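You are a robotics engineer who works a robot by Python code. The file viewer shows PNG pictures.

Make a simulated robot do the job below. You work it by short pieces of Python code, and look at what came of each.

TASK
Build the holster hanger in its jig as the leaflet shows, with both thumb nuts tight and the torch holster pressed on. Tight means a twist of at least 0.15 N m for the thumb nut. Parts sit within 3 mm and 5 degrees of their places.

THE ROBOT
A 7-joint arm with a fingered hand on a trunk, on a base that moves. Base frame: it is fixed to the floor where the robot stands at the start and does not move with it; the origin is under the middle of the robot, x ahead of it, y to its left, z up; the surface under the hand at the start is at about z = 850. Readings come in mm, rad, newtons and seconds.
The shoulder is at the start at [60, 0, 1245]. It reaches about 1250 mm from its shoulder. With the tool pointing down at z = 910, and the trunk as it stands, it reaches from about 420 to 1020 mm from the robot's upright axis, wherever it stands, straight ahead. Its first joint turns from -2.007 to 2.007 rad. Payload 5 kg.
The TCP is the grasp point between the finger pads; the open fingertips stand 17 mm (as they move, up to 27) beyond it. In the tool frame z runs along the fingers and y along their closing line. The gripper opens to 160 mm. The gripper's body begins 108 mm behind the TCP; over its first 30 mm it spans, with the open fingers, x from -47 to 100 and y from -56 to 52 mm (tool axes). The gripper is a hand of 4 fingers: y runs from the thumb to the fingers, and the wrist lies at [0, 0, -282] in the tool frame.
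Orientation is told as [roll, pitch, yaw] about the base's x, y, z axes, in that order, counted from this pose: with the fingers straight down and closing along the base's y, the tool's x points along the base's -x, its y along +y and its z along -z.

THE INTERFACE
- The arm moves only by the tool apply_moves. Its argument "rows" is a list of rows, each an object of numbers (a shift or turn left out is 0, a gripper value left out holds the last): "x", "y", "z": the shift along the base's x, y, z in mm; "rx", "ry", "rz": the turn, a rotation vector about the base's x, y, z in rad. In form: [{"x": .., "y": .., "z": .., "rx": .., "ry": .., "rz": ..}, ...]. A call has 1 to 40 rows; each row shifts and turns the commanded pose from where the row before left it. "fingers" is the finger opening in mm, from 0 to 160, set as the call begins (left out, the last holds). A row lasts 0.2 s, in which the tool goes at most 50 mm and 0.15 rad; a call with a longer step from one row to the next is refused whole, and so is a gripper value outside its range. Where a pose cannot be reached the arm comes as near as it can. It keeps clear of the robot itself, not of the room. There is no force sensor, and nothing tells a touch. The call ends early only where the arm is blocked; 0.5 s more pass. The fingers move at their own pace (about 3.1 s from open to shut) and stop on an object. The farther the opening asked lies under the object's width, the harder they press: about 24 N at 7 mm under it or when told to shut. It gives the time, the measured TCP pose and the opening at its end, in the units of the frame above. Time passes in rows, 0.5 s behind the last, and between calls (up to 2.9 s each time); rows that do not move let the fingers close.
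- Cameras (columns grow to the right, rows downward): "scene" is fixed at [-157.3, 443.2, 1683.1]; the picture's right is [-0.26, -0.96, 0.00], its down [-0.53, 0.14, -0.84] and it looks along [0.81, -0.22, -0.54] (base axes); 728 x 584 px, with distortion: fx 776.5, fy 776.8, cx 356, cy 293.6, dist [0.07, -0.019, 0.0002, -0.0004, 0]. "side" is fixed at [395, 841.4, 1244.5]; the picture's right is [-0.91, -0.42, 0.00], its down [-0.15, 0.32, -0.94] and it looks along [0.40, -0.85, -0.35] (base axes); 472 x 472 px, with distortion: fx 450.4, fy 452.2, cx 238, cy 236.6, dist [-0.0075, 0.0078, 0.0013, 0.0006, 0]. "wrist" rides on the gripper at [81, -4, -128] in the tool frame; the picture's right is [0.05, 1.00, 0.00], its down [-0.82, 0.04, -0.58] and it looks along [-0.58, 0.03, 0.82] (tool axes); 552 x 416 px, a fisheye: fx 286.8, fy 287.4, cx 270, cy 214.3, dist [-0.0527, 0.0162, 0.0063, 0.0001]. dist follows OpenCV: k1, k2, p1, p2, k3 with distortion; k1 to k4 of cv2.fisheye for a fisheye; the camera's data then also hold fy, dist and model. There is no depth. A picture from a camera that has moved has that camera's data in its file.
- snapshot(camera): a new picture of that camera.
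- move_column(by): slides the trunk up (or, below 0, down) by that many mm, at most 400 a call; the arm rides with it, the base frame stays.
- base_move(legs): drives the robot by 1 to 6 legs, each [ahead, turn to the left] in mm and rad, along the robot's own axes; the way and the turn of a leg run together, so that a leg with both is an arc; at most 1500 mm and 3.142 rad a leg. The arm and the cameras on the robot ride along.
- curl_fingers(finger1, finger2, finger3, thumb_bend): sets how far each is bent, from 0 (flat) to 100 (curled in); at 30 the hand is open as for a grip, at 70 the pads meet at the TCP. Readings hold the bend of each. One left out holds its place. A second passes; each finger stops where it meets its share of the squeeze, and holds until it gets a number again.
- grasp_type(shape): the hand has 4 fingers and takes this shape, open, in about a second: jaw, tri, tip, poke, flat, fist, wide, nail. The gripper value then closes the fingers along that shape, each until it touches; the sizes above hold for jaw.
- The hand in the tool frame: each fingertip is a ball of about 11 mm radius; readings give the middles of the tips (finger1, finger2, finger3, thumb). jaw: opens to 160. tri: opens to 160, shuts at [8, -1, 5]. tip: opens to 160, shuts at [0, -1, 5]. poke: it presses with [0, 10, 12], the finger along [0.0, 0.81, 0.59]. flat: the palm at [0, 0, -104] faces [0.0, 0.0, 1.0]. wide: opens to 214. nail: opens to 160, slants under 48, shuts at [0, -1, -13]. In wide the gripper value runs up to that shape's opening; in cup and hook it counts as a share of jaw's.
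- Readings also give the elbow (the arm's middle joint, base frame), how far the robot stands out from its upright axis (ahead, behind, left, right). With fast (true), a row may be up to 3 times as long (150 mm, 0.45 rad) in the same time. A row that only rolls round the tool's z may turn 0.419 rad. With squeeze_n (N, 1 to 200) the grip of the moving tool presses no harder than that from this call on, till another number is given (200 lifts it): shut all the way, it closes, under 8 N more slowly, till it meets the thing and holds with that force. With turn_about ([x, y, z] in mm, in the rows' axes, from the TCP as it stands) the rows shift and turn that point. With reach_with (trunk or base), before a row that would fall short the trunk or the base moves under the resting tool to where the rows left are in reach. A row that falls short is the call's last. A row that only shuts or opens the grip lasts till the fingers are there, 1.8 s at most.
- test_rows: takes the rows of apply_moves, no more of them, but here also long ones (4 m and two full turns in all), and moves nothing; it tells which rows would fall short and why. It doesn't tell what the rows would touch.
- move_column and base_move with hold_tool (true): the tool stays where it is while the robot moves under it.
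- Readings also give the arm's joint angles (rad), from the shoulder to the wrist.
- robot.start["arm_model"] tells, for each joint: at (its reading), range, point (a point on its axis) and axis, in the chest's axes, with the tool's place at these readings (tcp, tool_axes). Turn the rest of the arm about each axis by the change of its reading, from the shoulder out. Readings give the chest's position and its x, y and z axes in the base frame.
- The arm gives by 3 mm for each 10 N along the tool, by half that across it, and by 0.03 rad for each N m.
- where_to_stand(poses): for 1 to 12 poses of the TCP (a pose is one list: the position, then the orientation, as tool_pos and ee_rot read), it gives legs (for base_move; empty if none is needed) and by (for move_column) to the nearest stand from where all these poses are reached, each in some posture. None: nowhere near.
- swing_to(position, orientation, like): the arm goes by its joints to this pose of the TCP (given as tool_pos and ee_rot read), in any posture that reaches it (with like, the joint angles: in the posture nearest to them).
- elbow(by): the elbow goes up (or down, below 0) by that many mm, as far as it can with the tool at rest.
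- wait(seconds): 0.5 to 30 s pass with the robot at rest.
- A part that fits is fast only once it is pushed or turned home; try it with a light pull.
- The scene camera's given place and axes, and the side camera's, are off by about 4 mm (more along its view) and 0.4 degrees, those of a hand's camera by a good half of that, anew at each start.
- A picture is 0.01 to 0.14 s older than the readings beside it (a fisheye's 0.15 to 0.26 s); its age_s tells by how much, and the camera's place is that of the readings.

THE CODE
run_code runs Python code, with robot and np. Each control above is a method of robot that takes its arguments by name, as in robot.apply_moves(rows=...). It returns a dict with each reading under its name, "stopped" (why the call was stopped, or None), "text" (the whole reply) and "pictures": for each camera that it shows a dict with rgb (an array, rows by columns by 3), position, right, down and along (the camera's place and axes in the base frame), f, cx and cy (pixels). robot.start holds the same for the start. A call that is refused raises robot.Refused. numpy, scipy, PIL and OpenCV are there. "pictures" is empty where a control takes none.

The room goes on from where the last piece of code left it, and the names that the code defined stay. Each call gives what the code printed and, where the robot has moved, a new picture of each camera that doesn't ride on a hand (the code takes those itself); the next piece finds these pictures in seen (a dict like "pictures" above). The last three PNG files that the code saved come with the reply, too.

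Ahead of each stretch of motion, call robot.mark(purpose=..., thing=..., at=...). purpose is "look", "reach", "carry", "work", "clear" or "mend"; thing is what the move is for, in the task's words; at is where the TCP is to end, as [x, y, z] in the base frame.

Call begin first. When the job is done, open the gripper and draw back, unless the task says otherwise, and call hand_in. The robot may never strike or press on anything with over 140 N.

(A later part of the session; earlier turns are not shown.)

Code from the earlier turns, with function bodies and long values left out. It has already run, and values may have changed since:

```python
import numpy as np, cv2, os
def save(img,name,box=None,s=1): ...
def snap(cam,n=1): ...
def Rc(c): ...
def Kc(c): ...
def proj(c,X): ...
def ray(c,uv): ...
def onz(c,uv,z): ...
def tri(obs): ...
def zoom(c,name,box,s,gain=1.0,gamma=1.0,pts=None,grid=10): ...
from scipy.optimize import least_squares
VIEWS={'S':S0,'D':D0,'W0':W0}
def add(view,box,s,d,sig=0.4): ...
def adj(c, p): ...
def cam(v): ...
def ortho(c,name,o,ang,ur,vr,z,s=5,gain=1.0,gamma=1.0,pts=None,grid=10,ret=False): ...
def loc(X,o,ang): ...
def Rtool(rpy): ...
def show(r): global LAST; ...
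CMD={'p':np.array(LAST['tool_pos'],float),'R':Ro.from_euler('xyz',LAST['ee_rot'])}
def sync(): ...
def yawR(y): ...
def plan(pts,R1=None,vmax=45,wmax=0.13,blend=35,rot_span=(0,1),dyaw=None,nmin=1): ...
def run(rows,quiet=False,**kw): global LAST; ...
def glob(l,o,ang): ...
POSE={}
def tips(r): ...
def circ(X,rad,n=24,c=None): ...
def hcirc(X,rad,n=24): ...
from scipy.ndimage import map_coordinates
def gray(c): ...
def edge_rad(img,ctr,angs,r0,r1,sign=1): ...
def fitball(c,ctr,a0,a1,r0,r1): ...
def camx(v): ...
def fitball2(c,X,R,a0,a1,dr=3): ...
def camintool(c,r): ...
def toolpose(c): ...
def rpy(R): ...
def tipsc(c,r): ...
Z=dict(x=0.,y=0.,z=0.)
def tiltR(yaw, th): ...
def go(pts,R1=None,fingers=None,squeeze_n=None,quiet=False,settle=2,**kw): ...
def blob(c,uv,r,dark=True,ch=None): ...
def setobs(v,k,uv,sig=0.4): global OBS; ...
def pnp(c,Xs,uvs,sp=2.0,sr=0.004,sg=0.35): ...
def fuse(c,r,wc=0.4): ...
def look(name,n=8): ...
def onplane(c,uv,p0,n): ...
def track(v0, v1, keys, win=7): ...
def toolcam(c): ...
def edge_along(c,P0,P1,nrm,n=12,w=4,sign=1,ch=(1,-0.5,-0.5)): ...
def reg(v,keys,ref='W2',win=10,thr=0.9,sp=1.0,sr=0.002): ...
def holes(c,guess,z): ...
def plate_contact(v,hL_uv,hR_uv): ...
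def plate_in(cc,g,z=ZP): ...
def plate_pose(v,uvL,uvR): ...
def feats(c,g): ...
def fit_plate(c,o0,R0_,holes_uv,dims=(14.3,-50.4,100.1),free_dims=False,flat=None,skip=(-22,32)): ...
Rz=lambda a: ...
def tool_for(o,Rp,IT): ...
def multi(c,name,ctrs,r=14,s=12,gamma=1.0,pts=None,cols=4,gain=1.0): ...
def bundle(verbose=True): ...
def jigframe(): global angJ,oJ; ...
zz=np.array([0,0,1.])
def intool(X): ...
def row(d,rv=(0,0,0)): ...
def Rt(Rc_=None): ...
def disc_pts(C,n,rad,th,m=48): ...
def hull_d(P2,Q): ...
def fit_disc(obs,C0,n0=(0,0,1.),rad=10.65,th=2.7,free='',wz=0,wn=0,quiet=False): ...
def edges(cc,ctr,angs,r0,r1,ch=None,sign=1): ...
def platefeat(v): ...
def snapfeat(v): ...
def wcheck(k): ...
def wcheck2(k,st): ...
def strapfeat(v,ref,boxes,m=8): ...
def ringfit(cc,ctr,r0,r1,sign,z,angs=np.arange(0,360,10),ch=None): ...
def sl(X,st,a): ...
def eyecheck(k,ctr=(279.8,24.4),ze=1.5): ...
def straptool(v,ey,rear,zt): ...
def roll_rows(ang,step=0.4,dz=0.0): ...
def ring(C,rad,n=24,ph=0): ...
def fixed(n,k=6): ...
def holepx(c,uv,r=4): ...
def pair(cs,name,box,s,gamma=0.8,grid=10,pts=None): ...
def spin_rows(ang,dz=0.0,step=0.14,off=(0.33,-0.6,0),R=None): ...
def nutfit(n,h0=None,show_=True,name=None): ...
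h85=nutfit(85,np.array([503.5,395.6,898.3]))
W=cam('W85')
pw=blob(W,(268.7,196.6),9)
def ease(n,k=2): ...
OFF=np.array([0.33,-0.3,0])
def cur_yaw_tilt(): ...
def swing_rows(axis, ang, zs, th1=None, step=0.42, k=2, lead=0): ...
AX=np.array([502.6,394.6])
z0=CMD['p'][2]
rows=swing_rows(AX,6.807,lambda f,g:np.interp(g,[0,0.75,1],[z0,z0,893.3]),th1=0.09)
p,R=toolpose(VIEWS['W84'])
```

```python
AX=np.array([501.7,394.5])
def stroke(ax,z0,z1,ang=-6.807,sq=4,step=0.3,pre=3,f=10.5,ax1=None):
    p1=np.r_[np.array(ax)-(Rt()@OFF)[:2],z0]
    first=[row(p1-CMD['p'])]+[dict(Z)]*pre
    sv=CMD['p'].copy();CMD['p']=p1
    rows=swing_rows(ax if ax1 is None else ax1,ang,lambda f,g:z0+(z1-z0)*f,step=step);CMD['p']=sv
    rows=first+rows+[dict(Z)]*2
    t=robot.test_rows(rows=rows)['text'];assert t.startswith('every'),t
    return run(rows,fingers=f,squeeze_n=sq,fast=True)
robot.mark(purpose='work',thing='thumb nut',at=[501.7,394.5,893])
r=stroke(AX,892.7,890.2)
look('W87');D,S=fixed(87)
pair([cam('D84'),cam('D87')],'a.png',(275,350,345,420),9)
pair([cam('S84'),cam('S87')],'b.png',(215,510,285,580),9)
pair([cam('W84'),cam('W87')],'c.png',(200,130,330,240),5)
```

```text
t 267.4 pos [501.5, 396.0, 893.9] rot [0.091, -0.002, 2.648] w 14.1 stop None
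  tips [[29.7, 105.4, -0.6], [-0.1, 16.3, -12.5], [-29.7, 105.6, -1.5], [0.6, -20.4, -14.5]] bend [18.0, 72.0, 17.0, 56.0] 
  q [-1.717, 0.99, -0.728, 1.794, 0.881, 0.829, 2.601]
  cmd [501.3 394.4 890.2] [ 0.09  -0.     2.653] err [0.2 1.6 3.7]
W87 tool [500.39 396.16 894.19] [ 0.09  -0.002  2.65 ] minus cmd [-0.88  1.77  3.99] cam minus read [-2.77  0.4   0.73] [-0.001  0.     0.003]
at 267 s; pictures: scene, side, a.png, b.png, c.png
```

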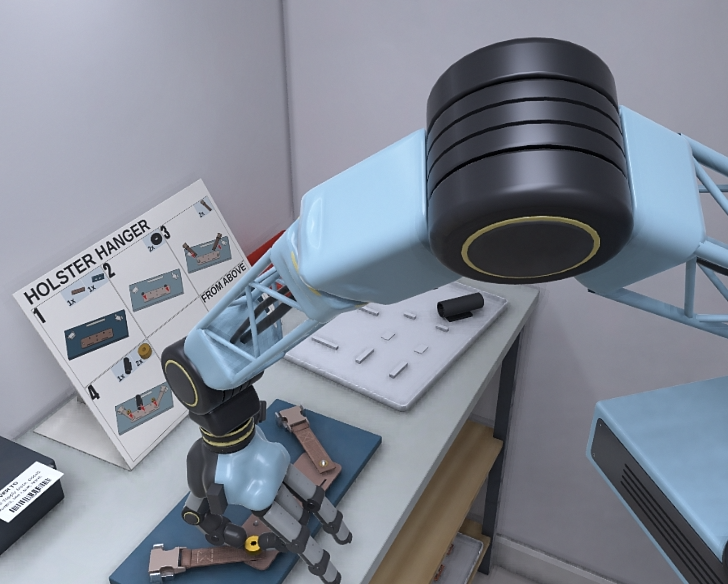

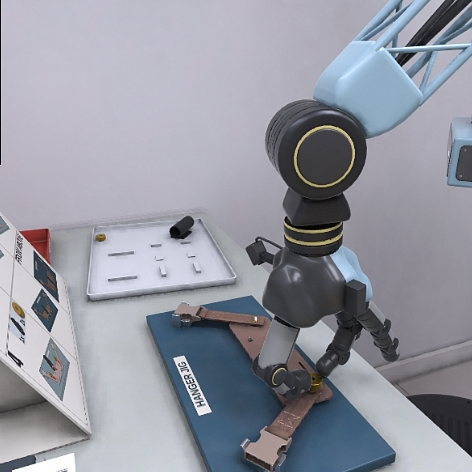

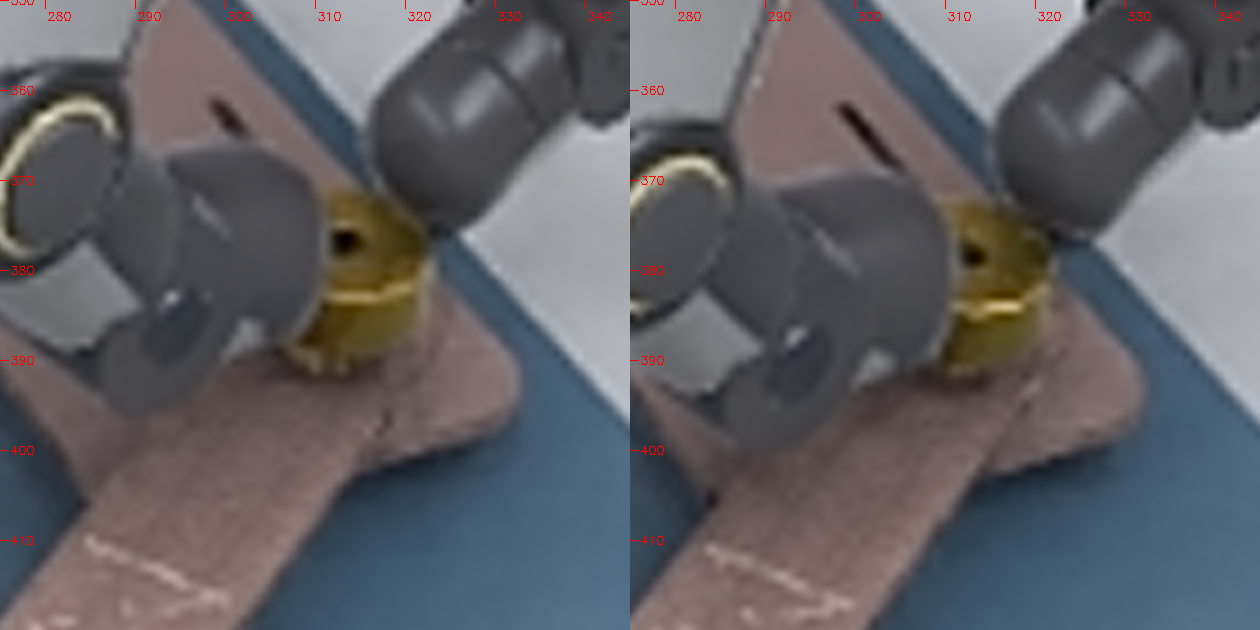

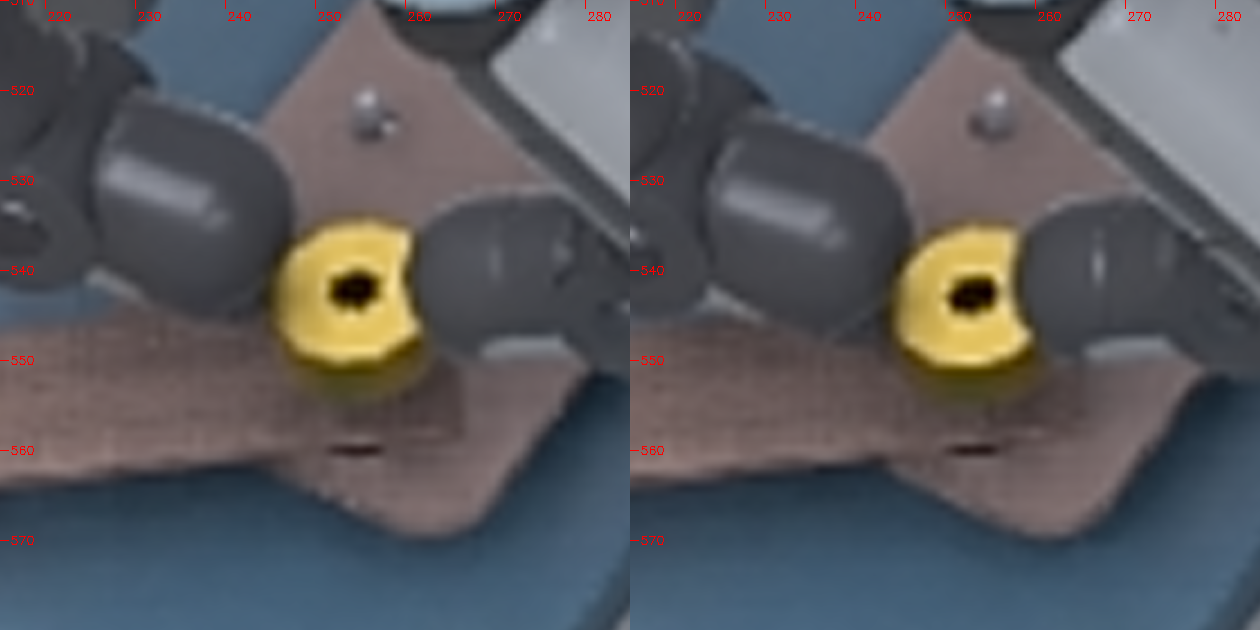

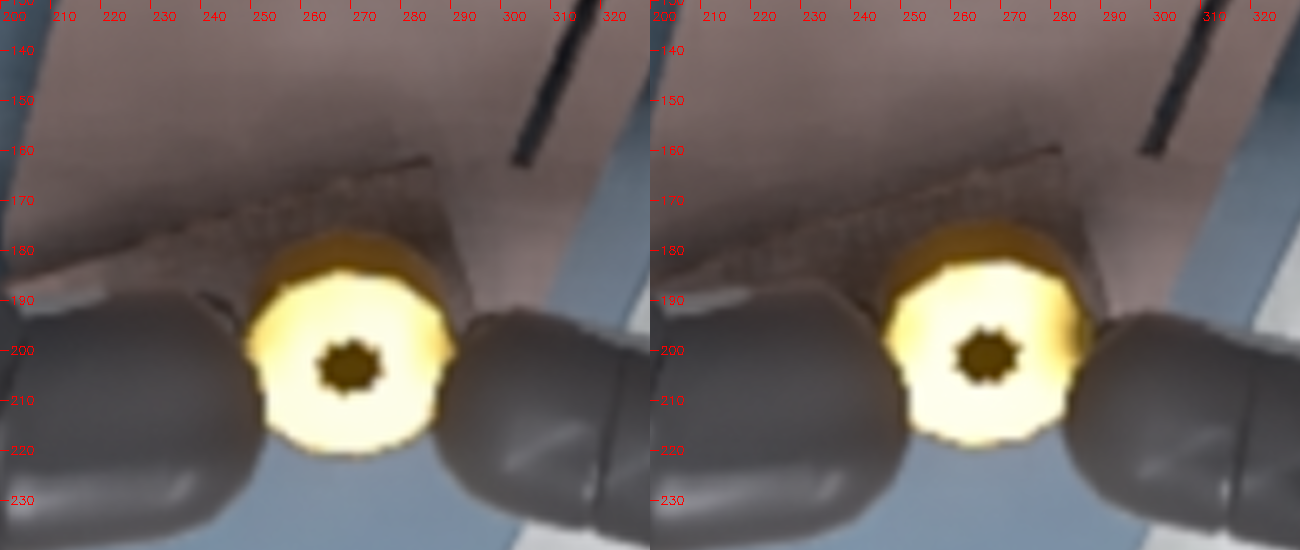

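```python
def back(ax,z1,ang=6.807,th1=None,lift=6):
    z0=CMD['p'][2]
    rows=swing_rows(ax,ang,lambda f,g:np.interp(g,[0,0.1,0.2,0.75,1],[z0,z0+2,z0+lift,z0+lift,z1]),th1=th1,lead=2)
    t=robot.test_rows(rows=rows)['text'];assert t.startswith('every'),t
    return run(rows,fingers=26,fast=True)
def nutz(n,h0,vD=None):
    D_,S_=cam('D%d'%n),cam('S%d'%n)
    pb=blob(S_,proj(S_,h0)[0],3.3,ch=[1,1,0]);pa=blob(D_,proj(D_,h0)[0]+[0.7,0],2.6,ch=[1,1,0])
    f=lambda X:np.r_[proj(S_,X)[0]-pb,proj(D_,X)[0][1]-pa[1]]
    X=least_squares(f,h0).x;print(n,'scene',pb.round(2),'side',pa.round(2),'top',X.round(2));return X
for n_,zz_ in ((84,898.2),(85,898.1),(87,896.7)): nutz(n_,np.array([503.6,396.2,zz_]))
AX=np.array([501.8,394.4])
robot.mark(purpose='work',thing='thumb nut',at=[501.8,394.5,891.5])
r=back(AX,890.9,th1=0.12)
look('W88');print(blob(cam('W88'),(268,202),9))
r=stroke(AX,890.9,888.2,sq=3.5,pre=2)
look('W89');D,S=fixed(89);print(blob(cam('W89'),(268,202),9))
h=nutz(89,np.array([503.6,396.2,895.3]))
pair([cam('D87'),cam('D89')],'a.png',(275,350,345,420),9)
pair([cam('S87'),cam('S89')],'b.png',(215,510,285,580),9)
pair([cam('W88'),cam('W89')],'c.png',(200,130,330,240),5)
```

```text
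84 scene [254.31 542.19] side [313.38 376.96] top [504.04 395.31 897.65]
85 scene [253.88 542.24] side [312.68 377.13] top [503.98 395.85 897.82]
87 scene [253.1  542.75] side [313.09 378.38] top [504.58 396.82 896.49]
t 272.1 pos [502.4, 394.9, 892.9] rot [0.12, 0.0, -3.099] w 25.7 stop None
  tips [[30.6, 124.2, -15.5], [-0.3, 22.6, -11.6], [-29.6, 120.9, -11.1], [0.2, -25.9, -14.4]] bend [1.0, 69.0, 4.0, 54.0] 
  q [-0.59, 1.087, 0.89, 1.778, -1.051, 0.984, -2.744]
  cmd [501.5 394.1 890.9] [ 0.12   0.    -3.106] err [0.9 0.8 2. ]
W88 tool [501.46 394.85 893.22] [ 0.119 -0.002 -3.099] minus cmd [-0.02  0.75  2.32] cam minus read [-2.36 -0.14  0.8 ] [-0.001 -0.003 -0.001]
[268.425 200.592]
t 278.9 pos [500.5, 395.2, 891.8] rot [0.117, 0.004, 2.652] w 14.4 stop None
  tips [[30.3, 108.2, -0.9], [-0.5, 16.9, -11.5], [-29.6, 107.4, -2.8], [-0.3, -21.3, -13.3]] bend [16.0, 72.0, 17.0, 56.0] 
  q [-1.726, 1.009, -0.749, 1.773, 0.876, 0.873, 2.608]
  cmd [501.4 394.3 888.2] [0.12  0.    2.653] err [-0.9  0.9  3.6]
W89 tool [500.57 395.63 891.96] [0.119 0.004 2.653] minus cmd [-0.8   1.33  3.76] cam minus read [0.16 1.07 0.41] [ 0.004 -0.     0.002]
[268.271 202.843]
89 scene [254.15 543.43] side [313.38 378.66] top [504.11 395.66 895.42]
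at 279 s; pictures: scene, side, a.png, b.png, c.png
```

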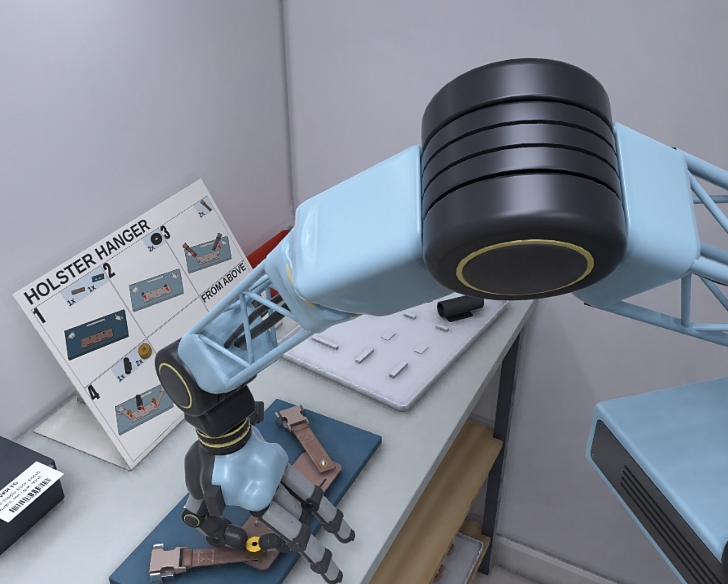

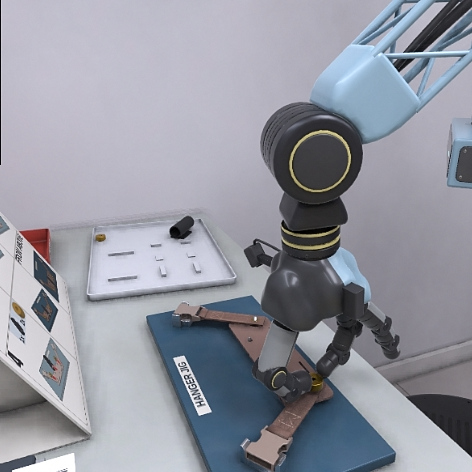

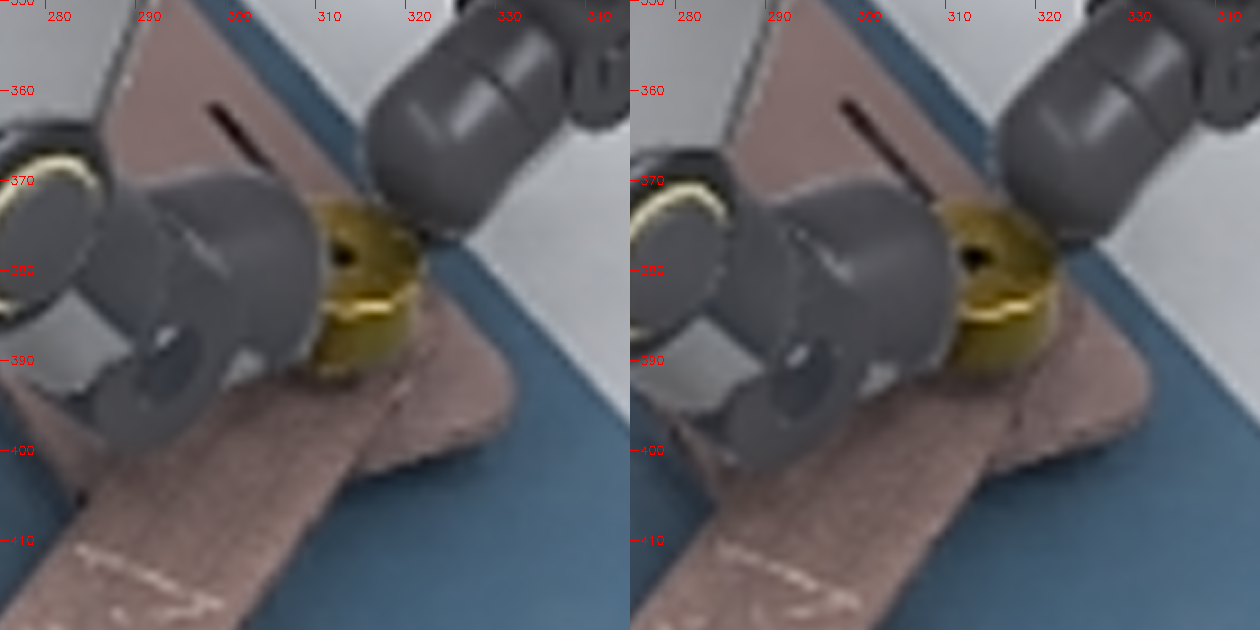

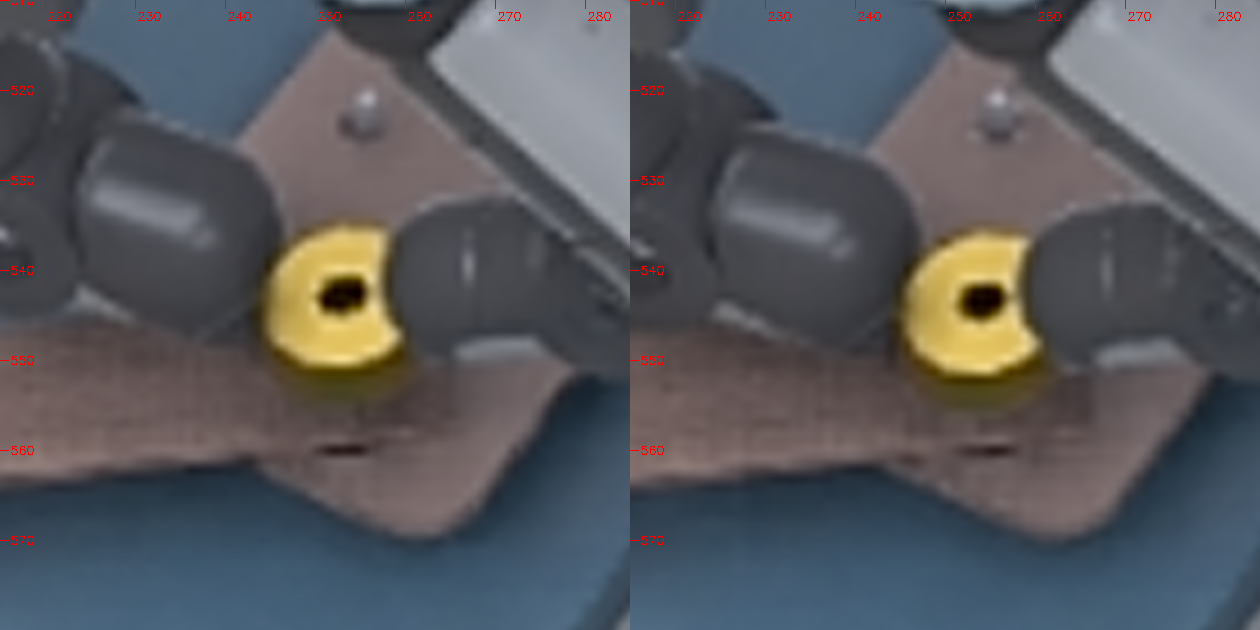

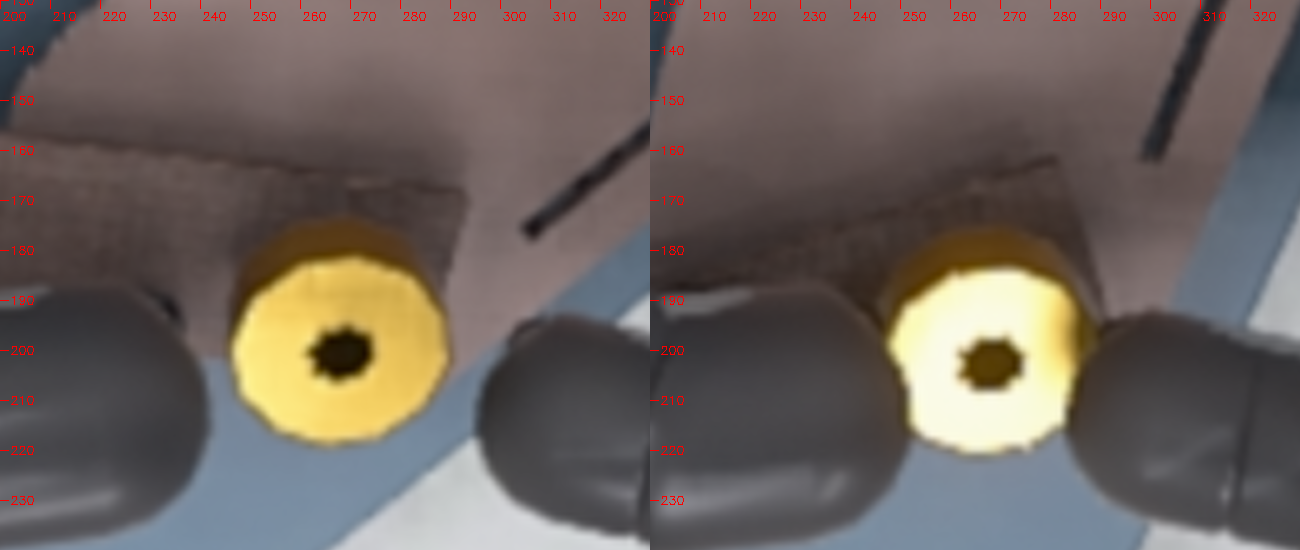

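```python
AX=np.array([501.5,394.5])
robot.mark(purpose='work',thing='thumb nut',at=[501.5,394.5,890.7])
r=back(AX,889.6)
look('W90');print(blob(cam('W90'),(268,202),9))
r=stroke(AX,889.6,887.1,sq=3.5,pre=2)
look('W91');D,S=fixed(91);print(blob(cam('W91'),(268,202),9))
h=nutz(91,np.array([503.9,396.0,894.3]))
pair([cam('D89'),cam('D91')],'a.png',(235,350,345,472),6)
pair([cam('S89'),cam('S91')],'b.png',(215,510,285,580),9)
pair([cam('W90'),cam('W91')],'c.png',(200,130,330,240),5)
```

```text
t 283.7 pos [501.2, 394.7, 895.3] rot [0.123, 0.002, -3.106] w 25.7 stop None
  tips [[29.3, 124.5, -14.1], [0.8, 23.9, -11.0], [-30.0, 123.8, -15.0], [-0.1, -26.4, -14.2]] bend [1.0, 68.0, 2.0, 54.0] 
  q [-0.59, 1.086, 0.892, 1.778, -1.051, 0.988, -2.737]
  cmd [501.2 394.2 889.6] [ 0.12   0.    -3.106] err [0.  0.5 5.7]
W90 tool [500.76 394.56 894.89] [ 0.121  0.001 -3.106] minus cmd [-0.42  0.37  5.29] cam minus read [-1.09 -0.36 -1.02] [-0.003 -0.002  0.   ]
[268.614 200.415]
t 290.4 pos [501.6, 395.3, 892.3] rot [0.118, -0.002, 2.646] w 10.3 stop None
  tips [[29.3, 124.5, -14.1], [0.3, 16.0, -12.3], [-30.0, 123.8, -15.0], [-0.1, -18.2, -13.9]] bend [1.0, 72.0, 2.0, 58.0] 
  q [-1.723, 1.009, -0.749, 1.772, 0.881, 0.876, 2.606]
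  cmd [501.1 394.4 887.1] [0.12  0.    2.653] err [0.5 0.9 5.2]
W91 tool [501.61 395.7  892.26] [ 0.117 -0.001  2.648] minus cmd [0.54 1.31 5.16] cam minus read [ 0.03  1.   -0.1 ] [-0.002  0.001  0.003]
[275.483 199.566]
91 scene [254.84 543.4 ] side [313.6  378.32] top [503.98 394.81 895.34]
at 290 s; pictures: scene, side, a.png, b.png, c.png
```

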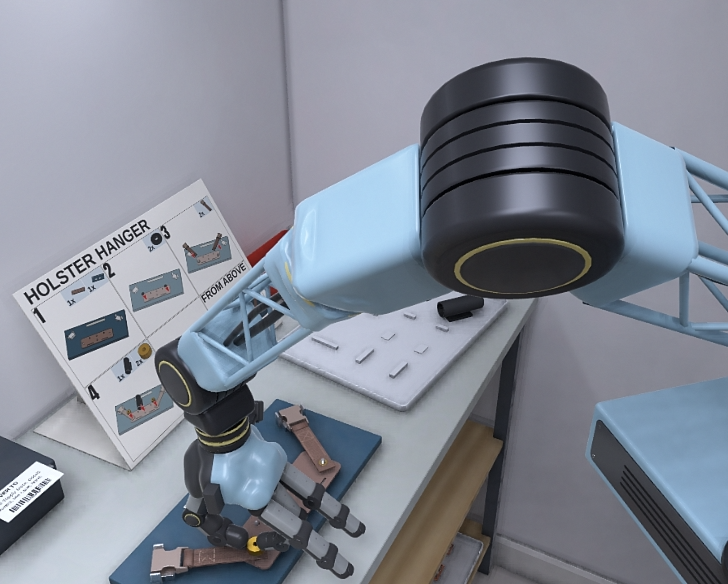

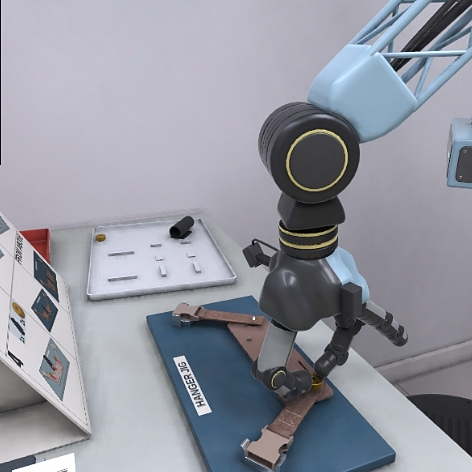

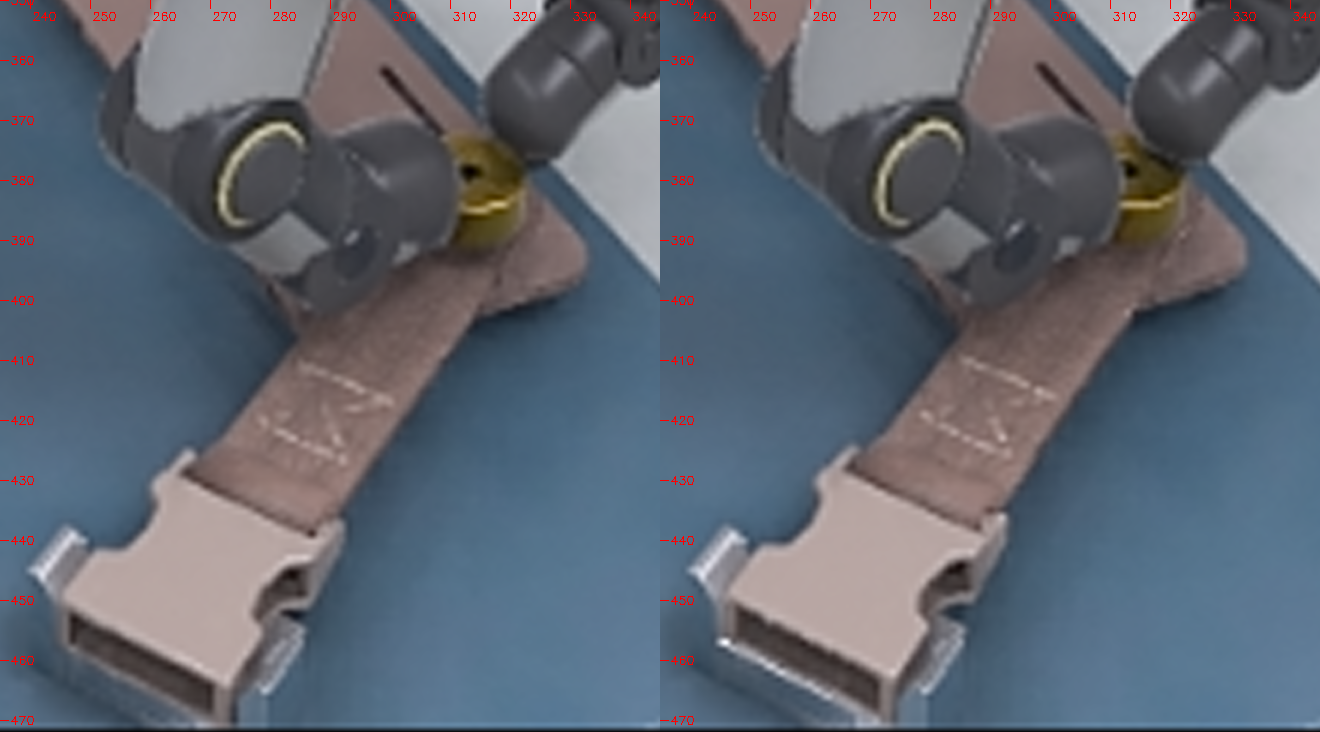

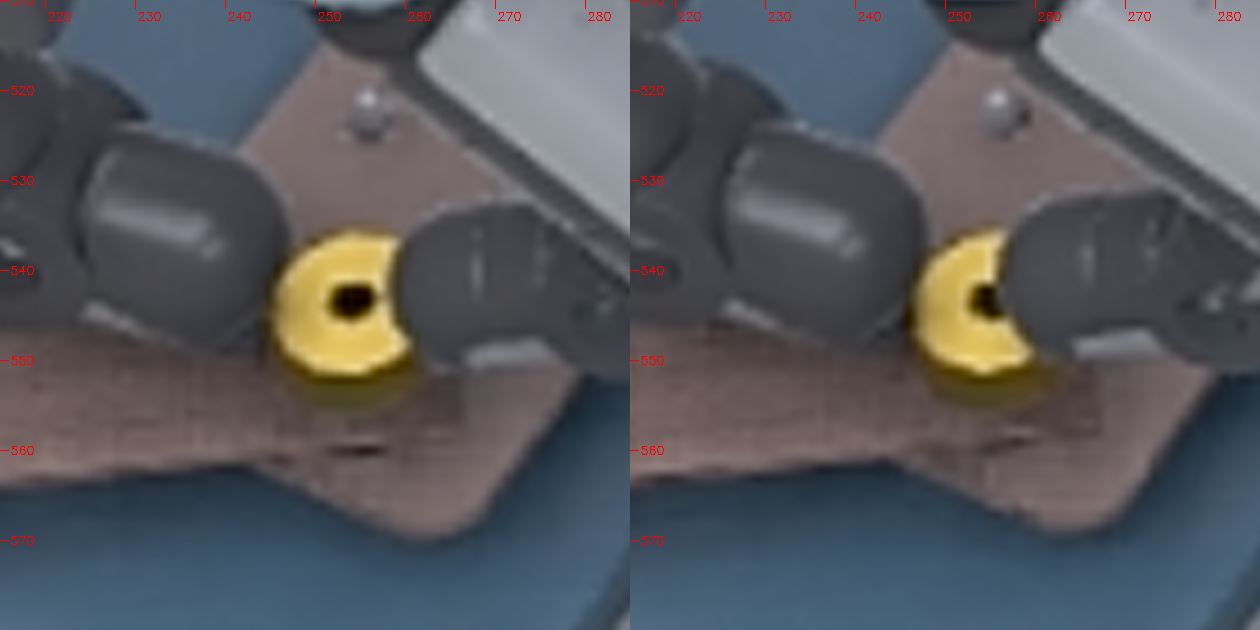

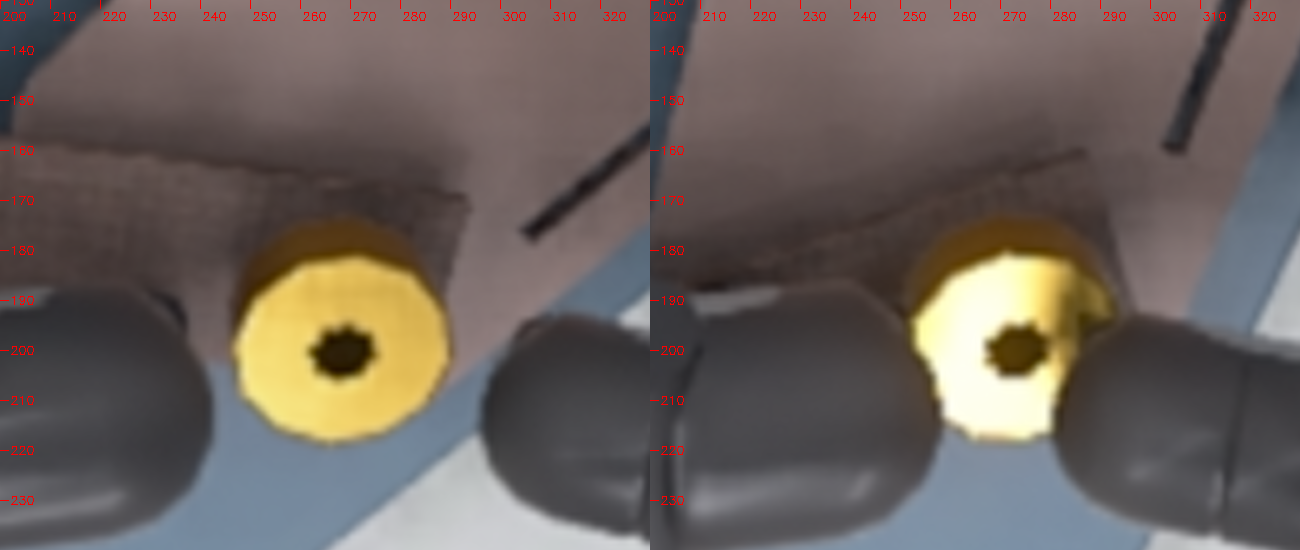

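```python
print([k for k in POSE['W90'].keys()])
for k in ['W79','W80','W81','W83','W84','W85','W86','W87','W88','W89','W90','W91']:
    r=POSE[k];p_,R_=toolpose(VIEWS[k]);print(k,r['clock'],'chest',r['chest position'],r['trunk travel left (down, up)'],'z read',r['tool_pos'][2],'fused',p_[2].round(1),'cmd',VIEWS[k]['cmd'][0][2].round(1),r['chest axes'][2])
print(POSE['W90']['text'])
```

```text
['stopped', 'text', 'clock', 'tool_pos', 'ee_rot', 'grip_width', 'shape', 'bend', 'fingertips', 'joint angles', 'elbow', "joints allow a turn about the tool's z of", 'trunk travel left (down, up)', 'robot x, y, heading', 'stands out', 'chest position', 'chest axes', 'pictures']
W79 240.9 chest [219.4, -203.8, 1245.8] [-601.0, 389.0] z read 902.8 fused 903.8 cmd 902.1 [0.0001, 0.0004, 1.0]
W80 242.2 chest [219.4, -203.9, 1245.9] [-601.0, 389.0] z read 896.8 fused 896.9 cmd 895.1 [0.0001, 0.0003, 1.0]
W81 245.3 chest [219.5, -204.0, 1245.8] [-601.0, 389.0] z read 895.8 fused 896.0 cmd 892.9 [0.0001, 0.0002, 1.0]
W83 248.6 chest [219.4, -203.9, 1245.8] [-601.0, 389.0] z read 894.9 fused 895.2 cmd 892.9 [0.0, 0.0002, 1.0]
W84 255.3 chest [218.9, -203.3, 1244.5] [-601.0, 389.0] z read 895.6 fused 895.7 cmd 891.9 [0.0, 0.0003, 1.0]
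W85 256.4 chest [218.8, -203.3, 1244.5] [-601.0, 389.0] z read 902.8 fused 903.1 cmd 899.9 [0.0, 0.0003, 1.0]
W86 261.1 chest [219.0, -203.3, 1244.7] [-601.0, 389.0] z read 895.3 fused 895.6 cmd 893.3 [0.0001, 0.0004, 1.0]
W87 267.4 chest [220.0, -203.9, 1246.8] [-601.0, 389.0] z read 893.9 fused 894.2 cmd 890.2 [0.0, 0.0002, 1.0]
W88 272.1 chest [219.0, -202.6, 1245.1] [-601.0, 389.0] z read 892.9 fused 893.2 cmd 890.9 [0.0004, 0.0003, 1.0]
W89 278.9 chest [220.8, -203.7, 1245.1] [-601.0, 389.0] z read 891.8 fused 892.0 cmd 888.2 [0.0, 0.0004, 1.0]
W90 283.7 chest [219.5, -203.9, 1246.2] [-601.0, 389.0] z read 895.3 fused 894.9 cmd 889.6 [-0.0001, 0.0004, 1.0]
W91 290.4 chest [219.5, -203.6, 1243.9] [-601.0, 389.0] z read 892.3 fused 892.3 cmd 887.1 [-0.0001, 0.0005, 1.0]
clock: 283.7
tool_pos: [501.2, 394.7, 895.3]
ee_rot: [0.123, 0.002, -3.106]
grip_width: 25.7
shape: nail
bend: [1.0, 68.0, 2.0, 54.0]
fingertips: [[29.3, 124.5, -14.1], [0.8, 23.9, -11.0], [-30.0, 123.8, -15.0], [-0.1, -26.4, -14.2]]
joint angles: [-0.59, 1.086, 0.892, 1.778, -1.051, 0.988, -2.737]
elbow: [635.3, 83.4, 1453.8]
joints allow a turn about the tool's z of: [6.283, -0.349]
trunk travel left (down, up): [-601.0, 389.0]
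robot x, y, heading: [219.3, -200.8, 0.024]
stands out: [512.0, 310.0, 694.0, 350.0]
chest position: [219.5, -203.9, 1246.2]
chest axes: [[0.9998, 0.0204, 0.0001], [-0.0204, 0.9998, -0.0004], [-0.0001, 0.0004, 1.0]]
at 290 s; pictures: none, as the robot has not moved
```

```python
AX=np.array([501.6,394.6])
robot.mark(purpose='mend',thing='thumb nut',at=[501.6,394.6,890.7])
r=back(AX,888.2,lift=3,th1=0.11)
look('W92');D,S=fixed(92);print(blob(cam('W92'),(268,202),9))
def nut_tool(k,rad=11.75):
    c=toolcam(VIEWS[k]);ctr=blob(c,(268,202),9)
    return c,ctr
pair([cam('S86'),cam('S92')],'b.png',(215,510,285,580),9)
pair([cam('W88'),cam('W92')],'c.png',(200,130,330,240),5)
```

```text
t 295.1 pos [500.5, 395.0, 891.5] rot [0.112, -0.001, -3.106] w 28.0 stop None
  tips [[30.6, 123.7, -15.3], [-0.1, 23.7, -12.1], [-30.0, 123.8, -15.0], [-0.1, -26.3, -14.2]] bend [1.0, 69.0, 2.0, 54.0] 
  q [-0.592, 1.08, 0.883, 1.785, -1.049, 0.969, -2.738]
  cmd [501.3 394.3 888.2] [ 0.11   0.    -3.106] err [-0.8  0.7  3.3]
W92 tool [500.32 395.34 892.09] [ 0.112 -0.001 -3.105] minus cmd [-0.96  1.05  3.89] cam minus read [-0.44  0.84  1.47] [-0.    -0.     0.001]
[272.724 200.777]
at 295 s; pictures: scene, side, b.png, c.png
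```

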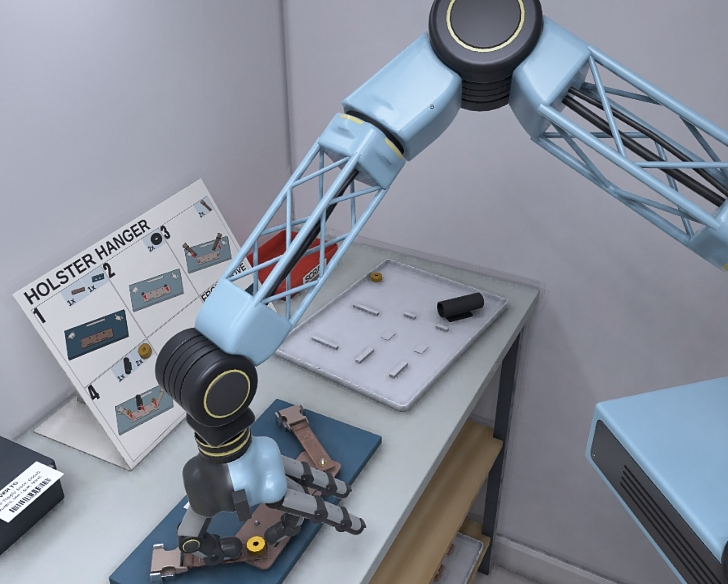

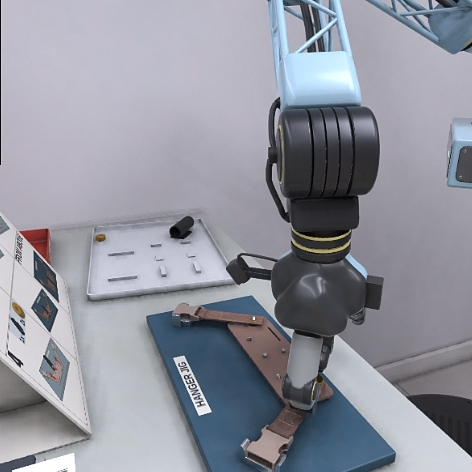

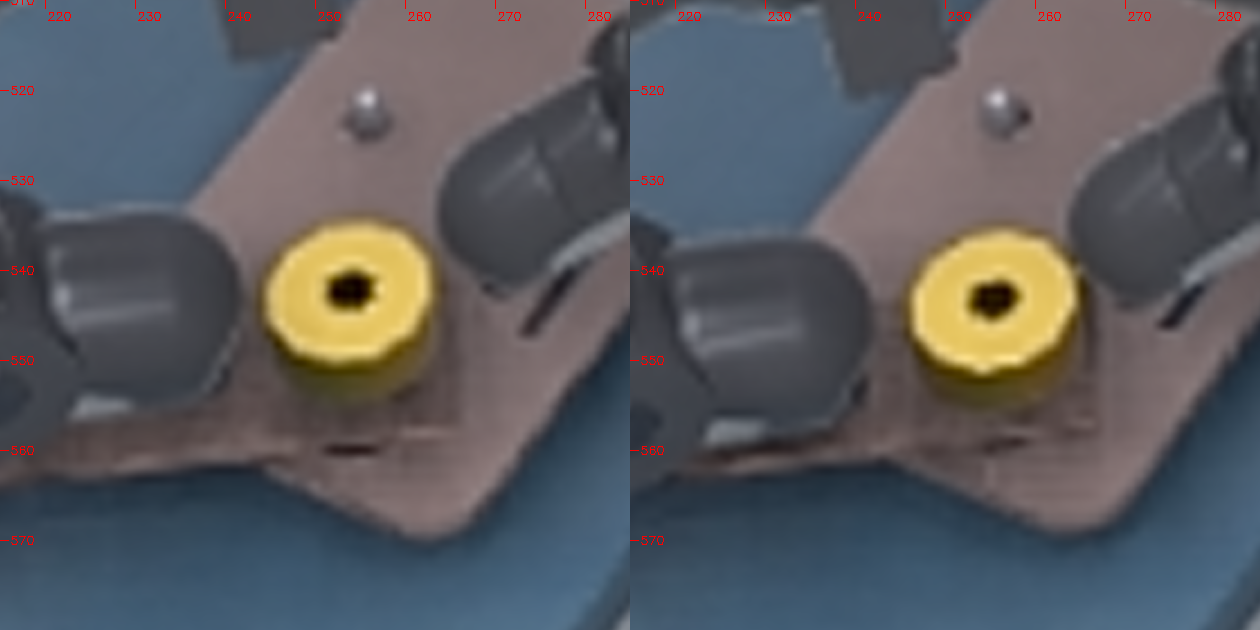

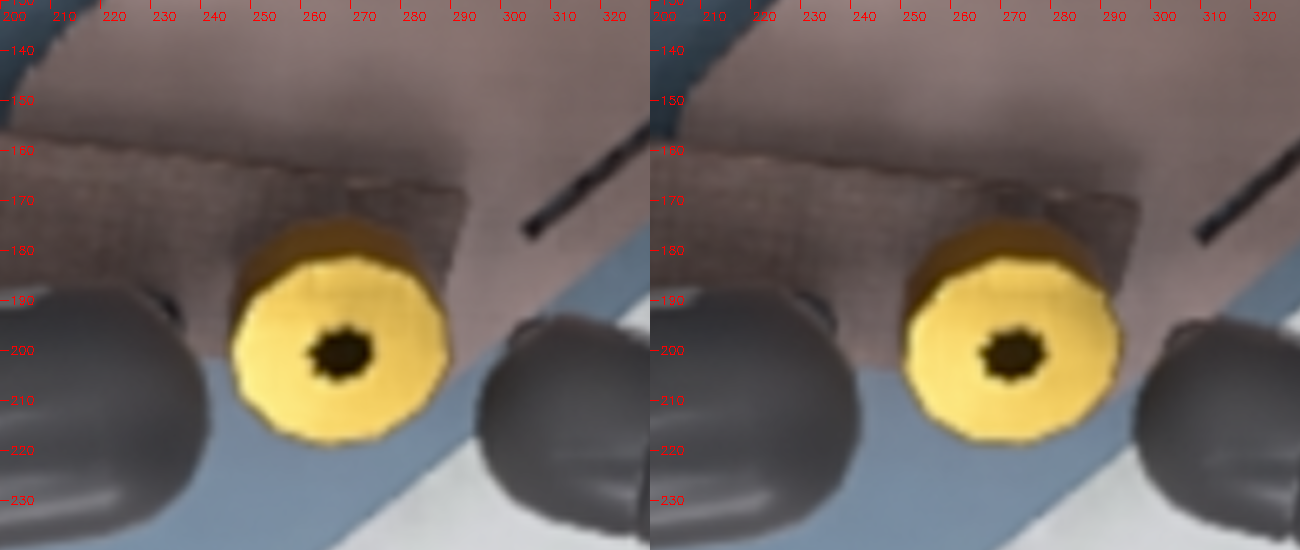

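```python
def poly_r(a,ph,Rc12):
    x=(a-ph)%(np.pi/6)-np.pi/12
    return Rc12*np.cos(np.pi/12)/np.cos(x)
def topfit(k,ctr0=(269,201),Rn=12.0,angs=None,verbose=True,draw=None):
    c=toolcam(VIEWS[k]);ctr=blob(c,ctr0,9)
    angs=np.arange(0,360,4) if angs is None else angs
    g=c['rgb']@np.array([0.6,0.6,-0.9]);Q=[]
    for a in np.radians(angs):
        t=np.arange(14,25,0.05);P=ctr+np.outer(t,[np.cos(a),np.sin(a)])
        pr=map_coordinates(g,[P[:,1],P[:,0]],order=3);Q.append(P[np.argmin(np.gradient(pr))])
    Q=np.array(Q);p_,R_=toolpose(VIEWS[k]);n=R_.T@zz
    e1=np.array([1.,0,0]);e1-=n*(e1@n);e1/=np.linalg.norm(e1);e2=np.cross(n,e1)
    V=ray(c,Q);vh=ray(c,ctr)[0]
    def res(x):
        C=x[:3];X=c['position']+V*(((C-c['position'])@n)/(V@n))[:,None];d=X-C
        a=np.arctan2(d@e2,d@e1);return np.hypot(d@e1,d@e2)-poly_r(a,x[3],Rn)
    best=min([least_squares(res,[0,0,-3,ph],loss='soft_l1',f_scale=0.1) for ph in (0,0.13,0.26,0.39)],key=lambda s:s.cost)
    C=best.x[:3];ex=R_@e1;wph=(np.arctan2(ex[1],ex[0])+best.x[3])%(np.pi/6)
    if verbose:print(k,'top in tool',C.round(2),'vertex rel tool x',np.degrees(best.x[3]%(np.pi/6)).round(1),'world',np.degrees(wph).round(1),'mad',np.median(np.abs(best.fun)).round(3),'world top',(p_+R_@C).round(1))
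    return C
for k in ['W85','W86','W88','W90','W92']: topfit(k,ctr0=(269,196.5) if k=='W85' else (270,201))
part=np.r_[np.arange(60,121,3),np.arange(205,336,3)]
for k in ['W79','W80','W84','W87','W89']: topfit(k,angs=part,ctr0=(268,202.5))
```

```text
W85 top in tool [-1.99 -0.19  6.95] vertex rel tool x 7.8 world 10.1 mad 0.074 world top [499.6 396.1 896.1]
W86 top in tool [-1.82 -0.19  2.18] vertex rel tool x 8.4 world 10.5 mad 0.076 world top [499.5 395.3 893.4]
W88 top in tool [-1.38 -0.48  1.5 ] vertex rel tool x 23.8 world 26.2 mad 0.073 world top [500.1 395.1 891.7]
W90 top in tool [-2.09 -0.26  2.91] vertex rel tool x 24.4 world 26.5 mad 0.053 world top [498.7 394.4 892. ]
W92 top in tool [-1.67  1.97  2.14] vertex rel tool x 10.3 world 12.4 mad 0.082 world top [498.7 393.1 890.2]
W79 top in tool [-2.25 -0.67  0.3 ] vertex rel tool x 7.5 world 19.2 mad 0.058 world top [502.3 399.5 903.5]
W80 top in tool [-2.54 -0.57  1.06] vertex rel tool x 6.4 world 18.2 mad 0.05 world top [500.  398.1 895.8]
W84 top in tool [-2.25  0.54  0.25] vertex rel tool x 9.9 world 12.0 mad 0.121 world top [499.7 395.7 895.4]
W87 top in tool [-0.53 -1.08 -0.43] vertex rel tool x 22.7 world 24.5 mad 0.088 world top [500.4 397.4 894.5]
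W89 top in tool [-1.33 -0.71 -0.67] vertex rel tool x 22.5 world 24.5 mad 0.141 world top [499.8 396.9 892.5]
at 295 s; pictures: none, as the robot has not moved
```

```python
AX=np.array([501.3,394.5])
robot.mark(purpose='work',thing='thumb nut',at=[501.3,394.5,889.3])
r=stroke(AX,885.9,885.2,sq=3.5,pre=2)
look('W93');D,S=fixed(93);print(blob(cam('W93'),(268,203),9))
h=nutz(93,np.array([503.9,396.0,894.3]));topfit('W93',angs=part,ctr0=(268,203))
pair([cam('D89'),cam('D93')],'a.png',(235,350,345,472),6)
pair([cam('S89'),cam('S93')],'b.png',(215,510,285,580),9)
pair([cam('W89'),cam('W93')],'c.png',(200,130,330,240),5)
```

```text
t 301.3 pos [499.1, 394.9, 890.3] rot [0.11, 0.002, 2.649] w 15.7 stop None
  tips [[30.1, 107.5, -2.6], [0.2, 17.6, -11.1], [-29.7, 108.3, -1.8], [-0.2, -21.6, -14.5]] bend [17.0, 71.0, 17.0, 56.0] 
  q [-1.723, 1.002, -0.738, 1.78, 0.878, 0.857, 2.608]
  cmd [500.9 394.4 885.2] [0.11  0.    2.653] err [-1.8  0.5  5.1]
W93 tool [499.11 395.24 890.68] [0.111 0.002 2.65 ] minus cmd [-1.76  0.85  5.48] cam minus read [0.02 0.85 0.95] [0.002 0.001 0.001]
[268.083 201.694]
93 scene [254.43 544.43] side [313.29 379.78] top [503.94 395.45 893.7 ]
W93 top in tool [-0.27 -0.68 -1.18] vertex rel tool x 12.4 world 14.2 mad 0.072 world top [499.2 396.1 891.8]
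at 301 s; pictures: scene, side, a.png, b.png, c.png
```

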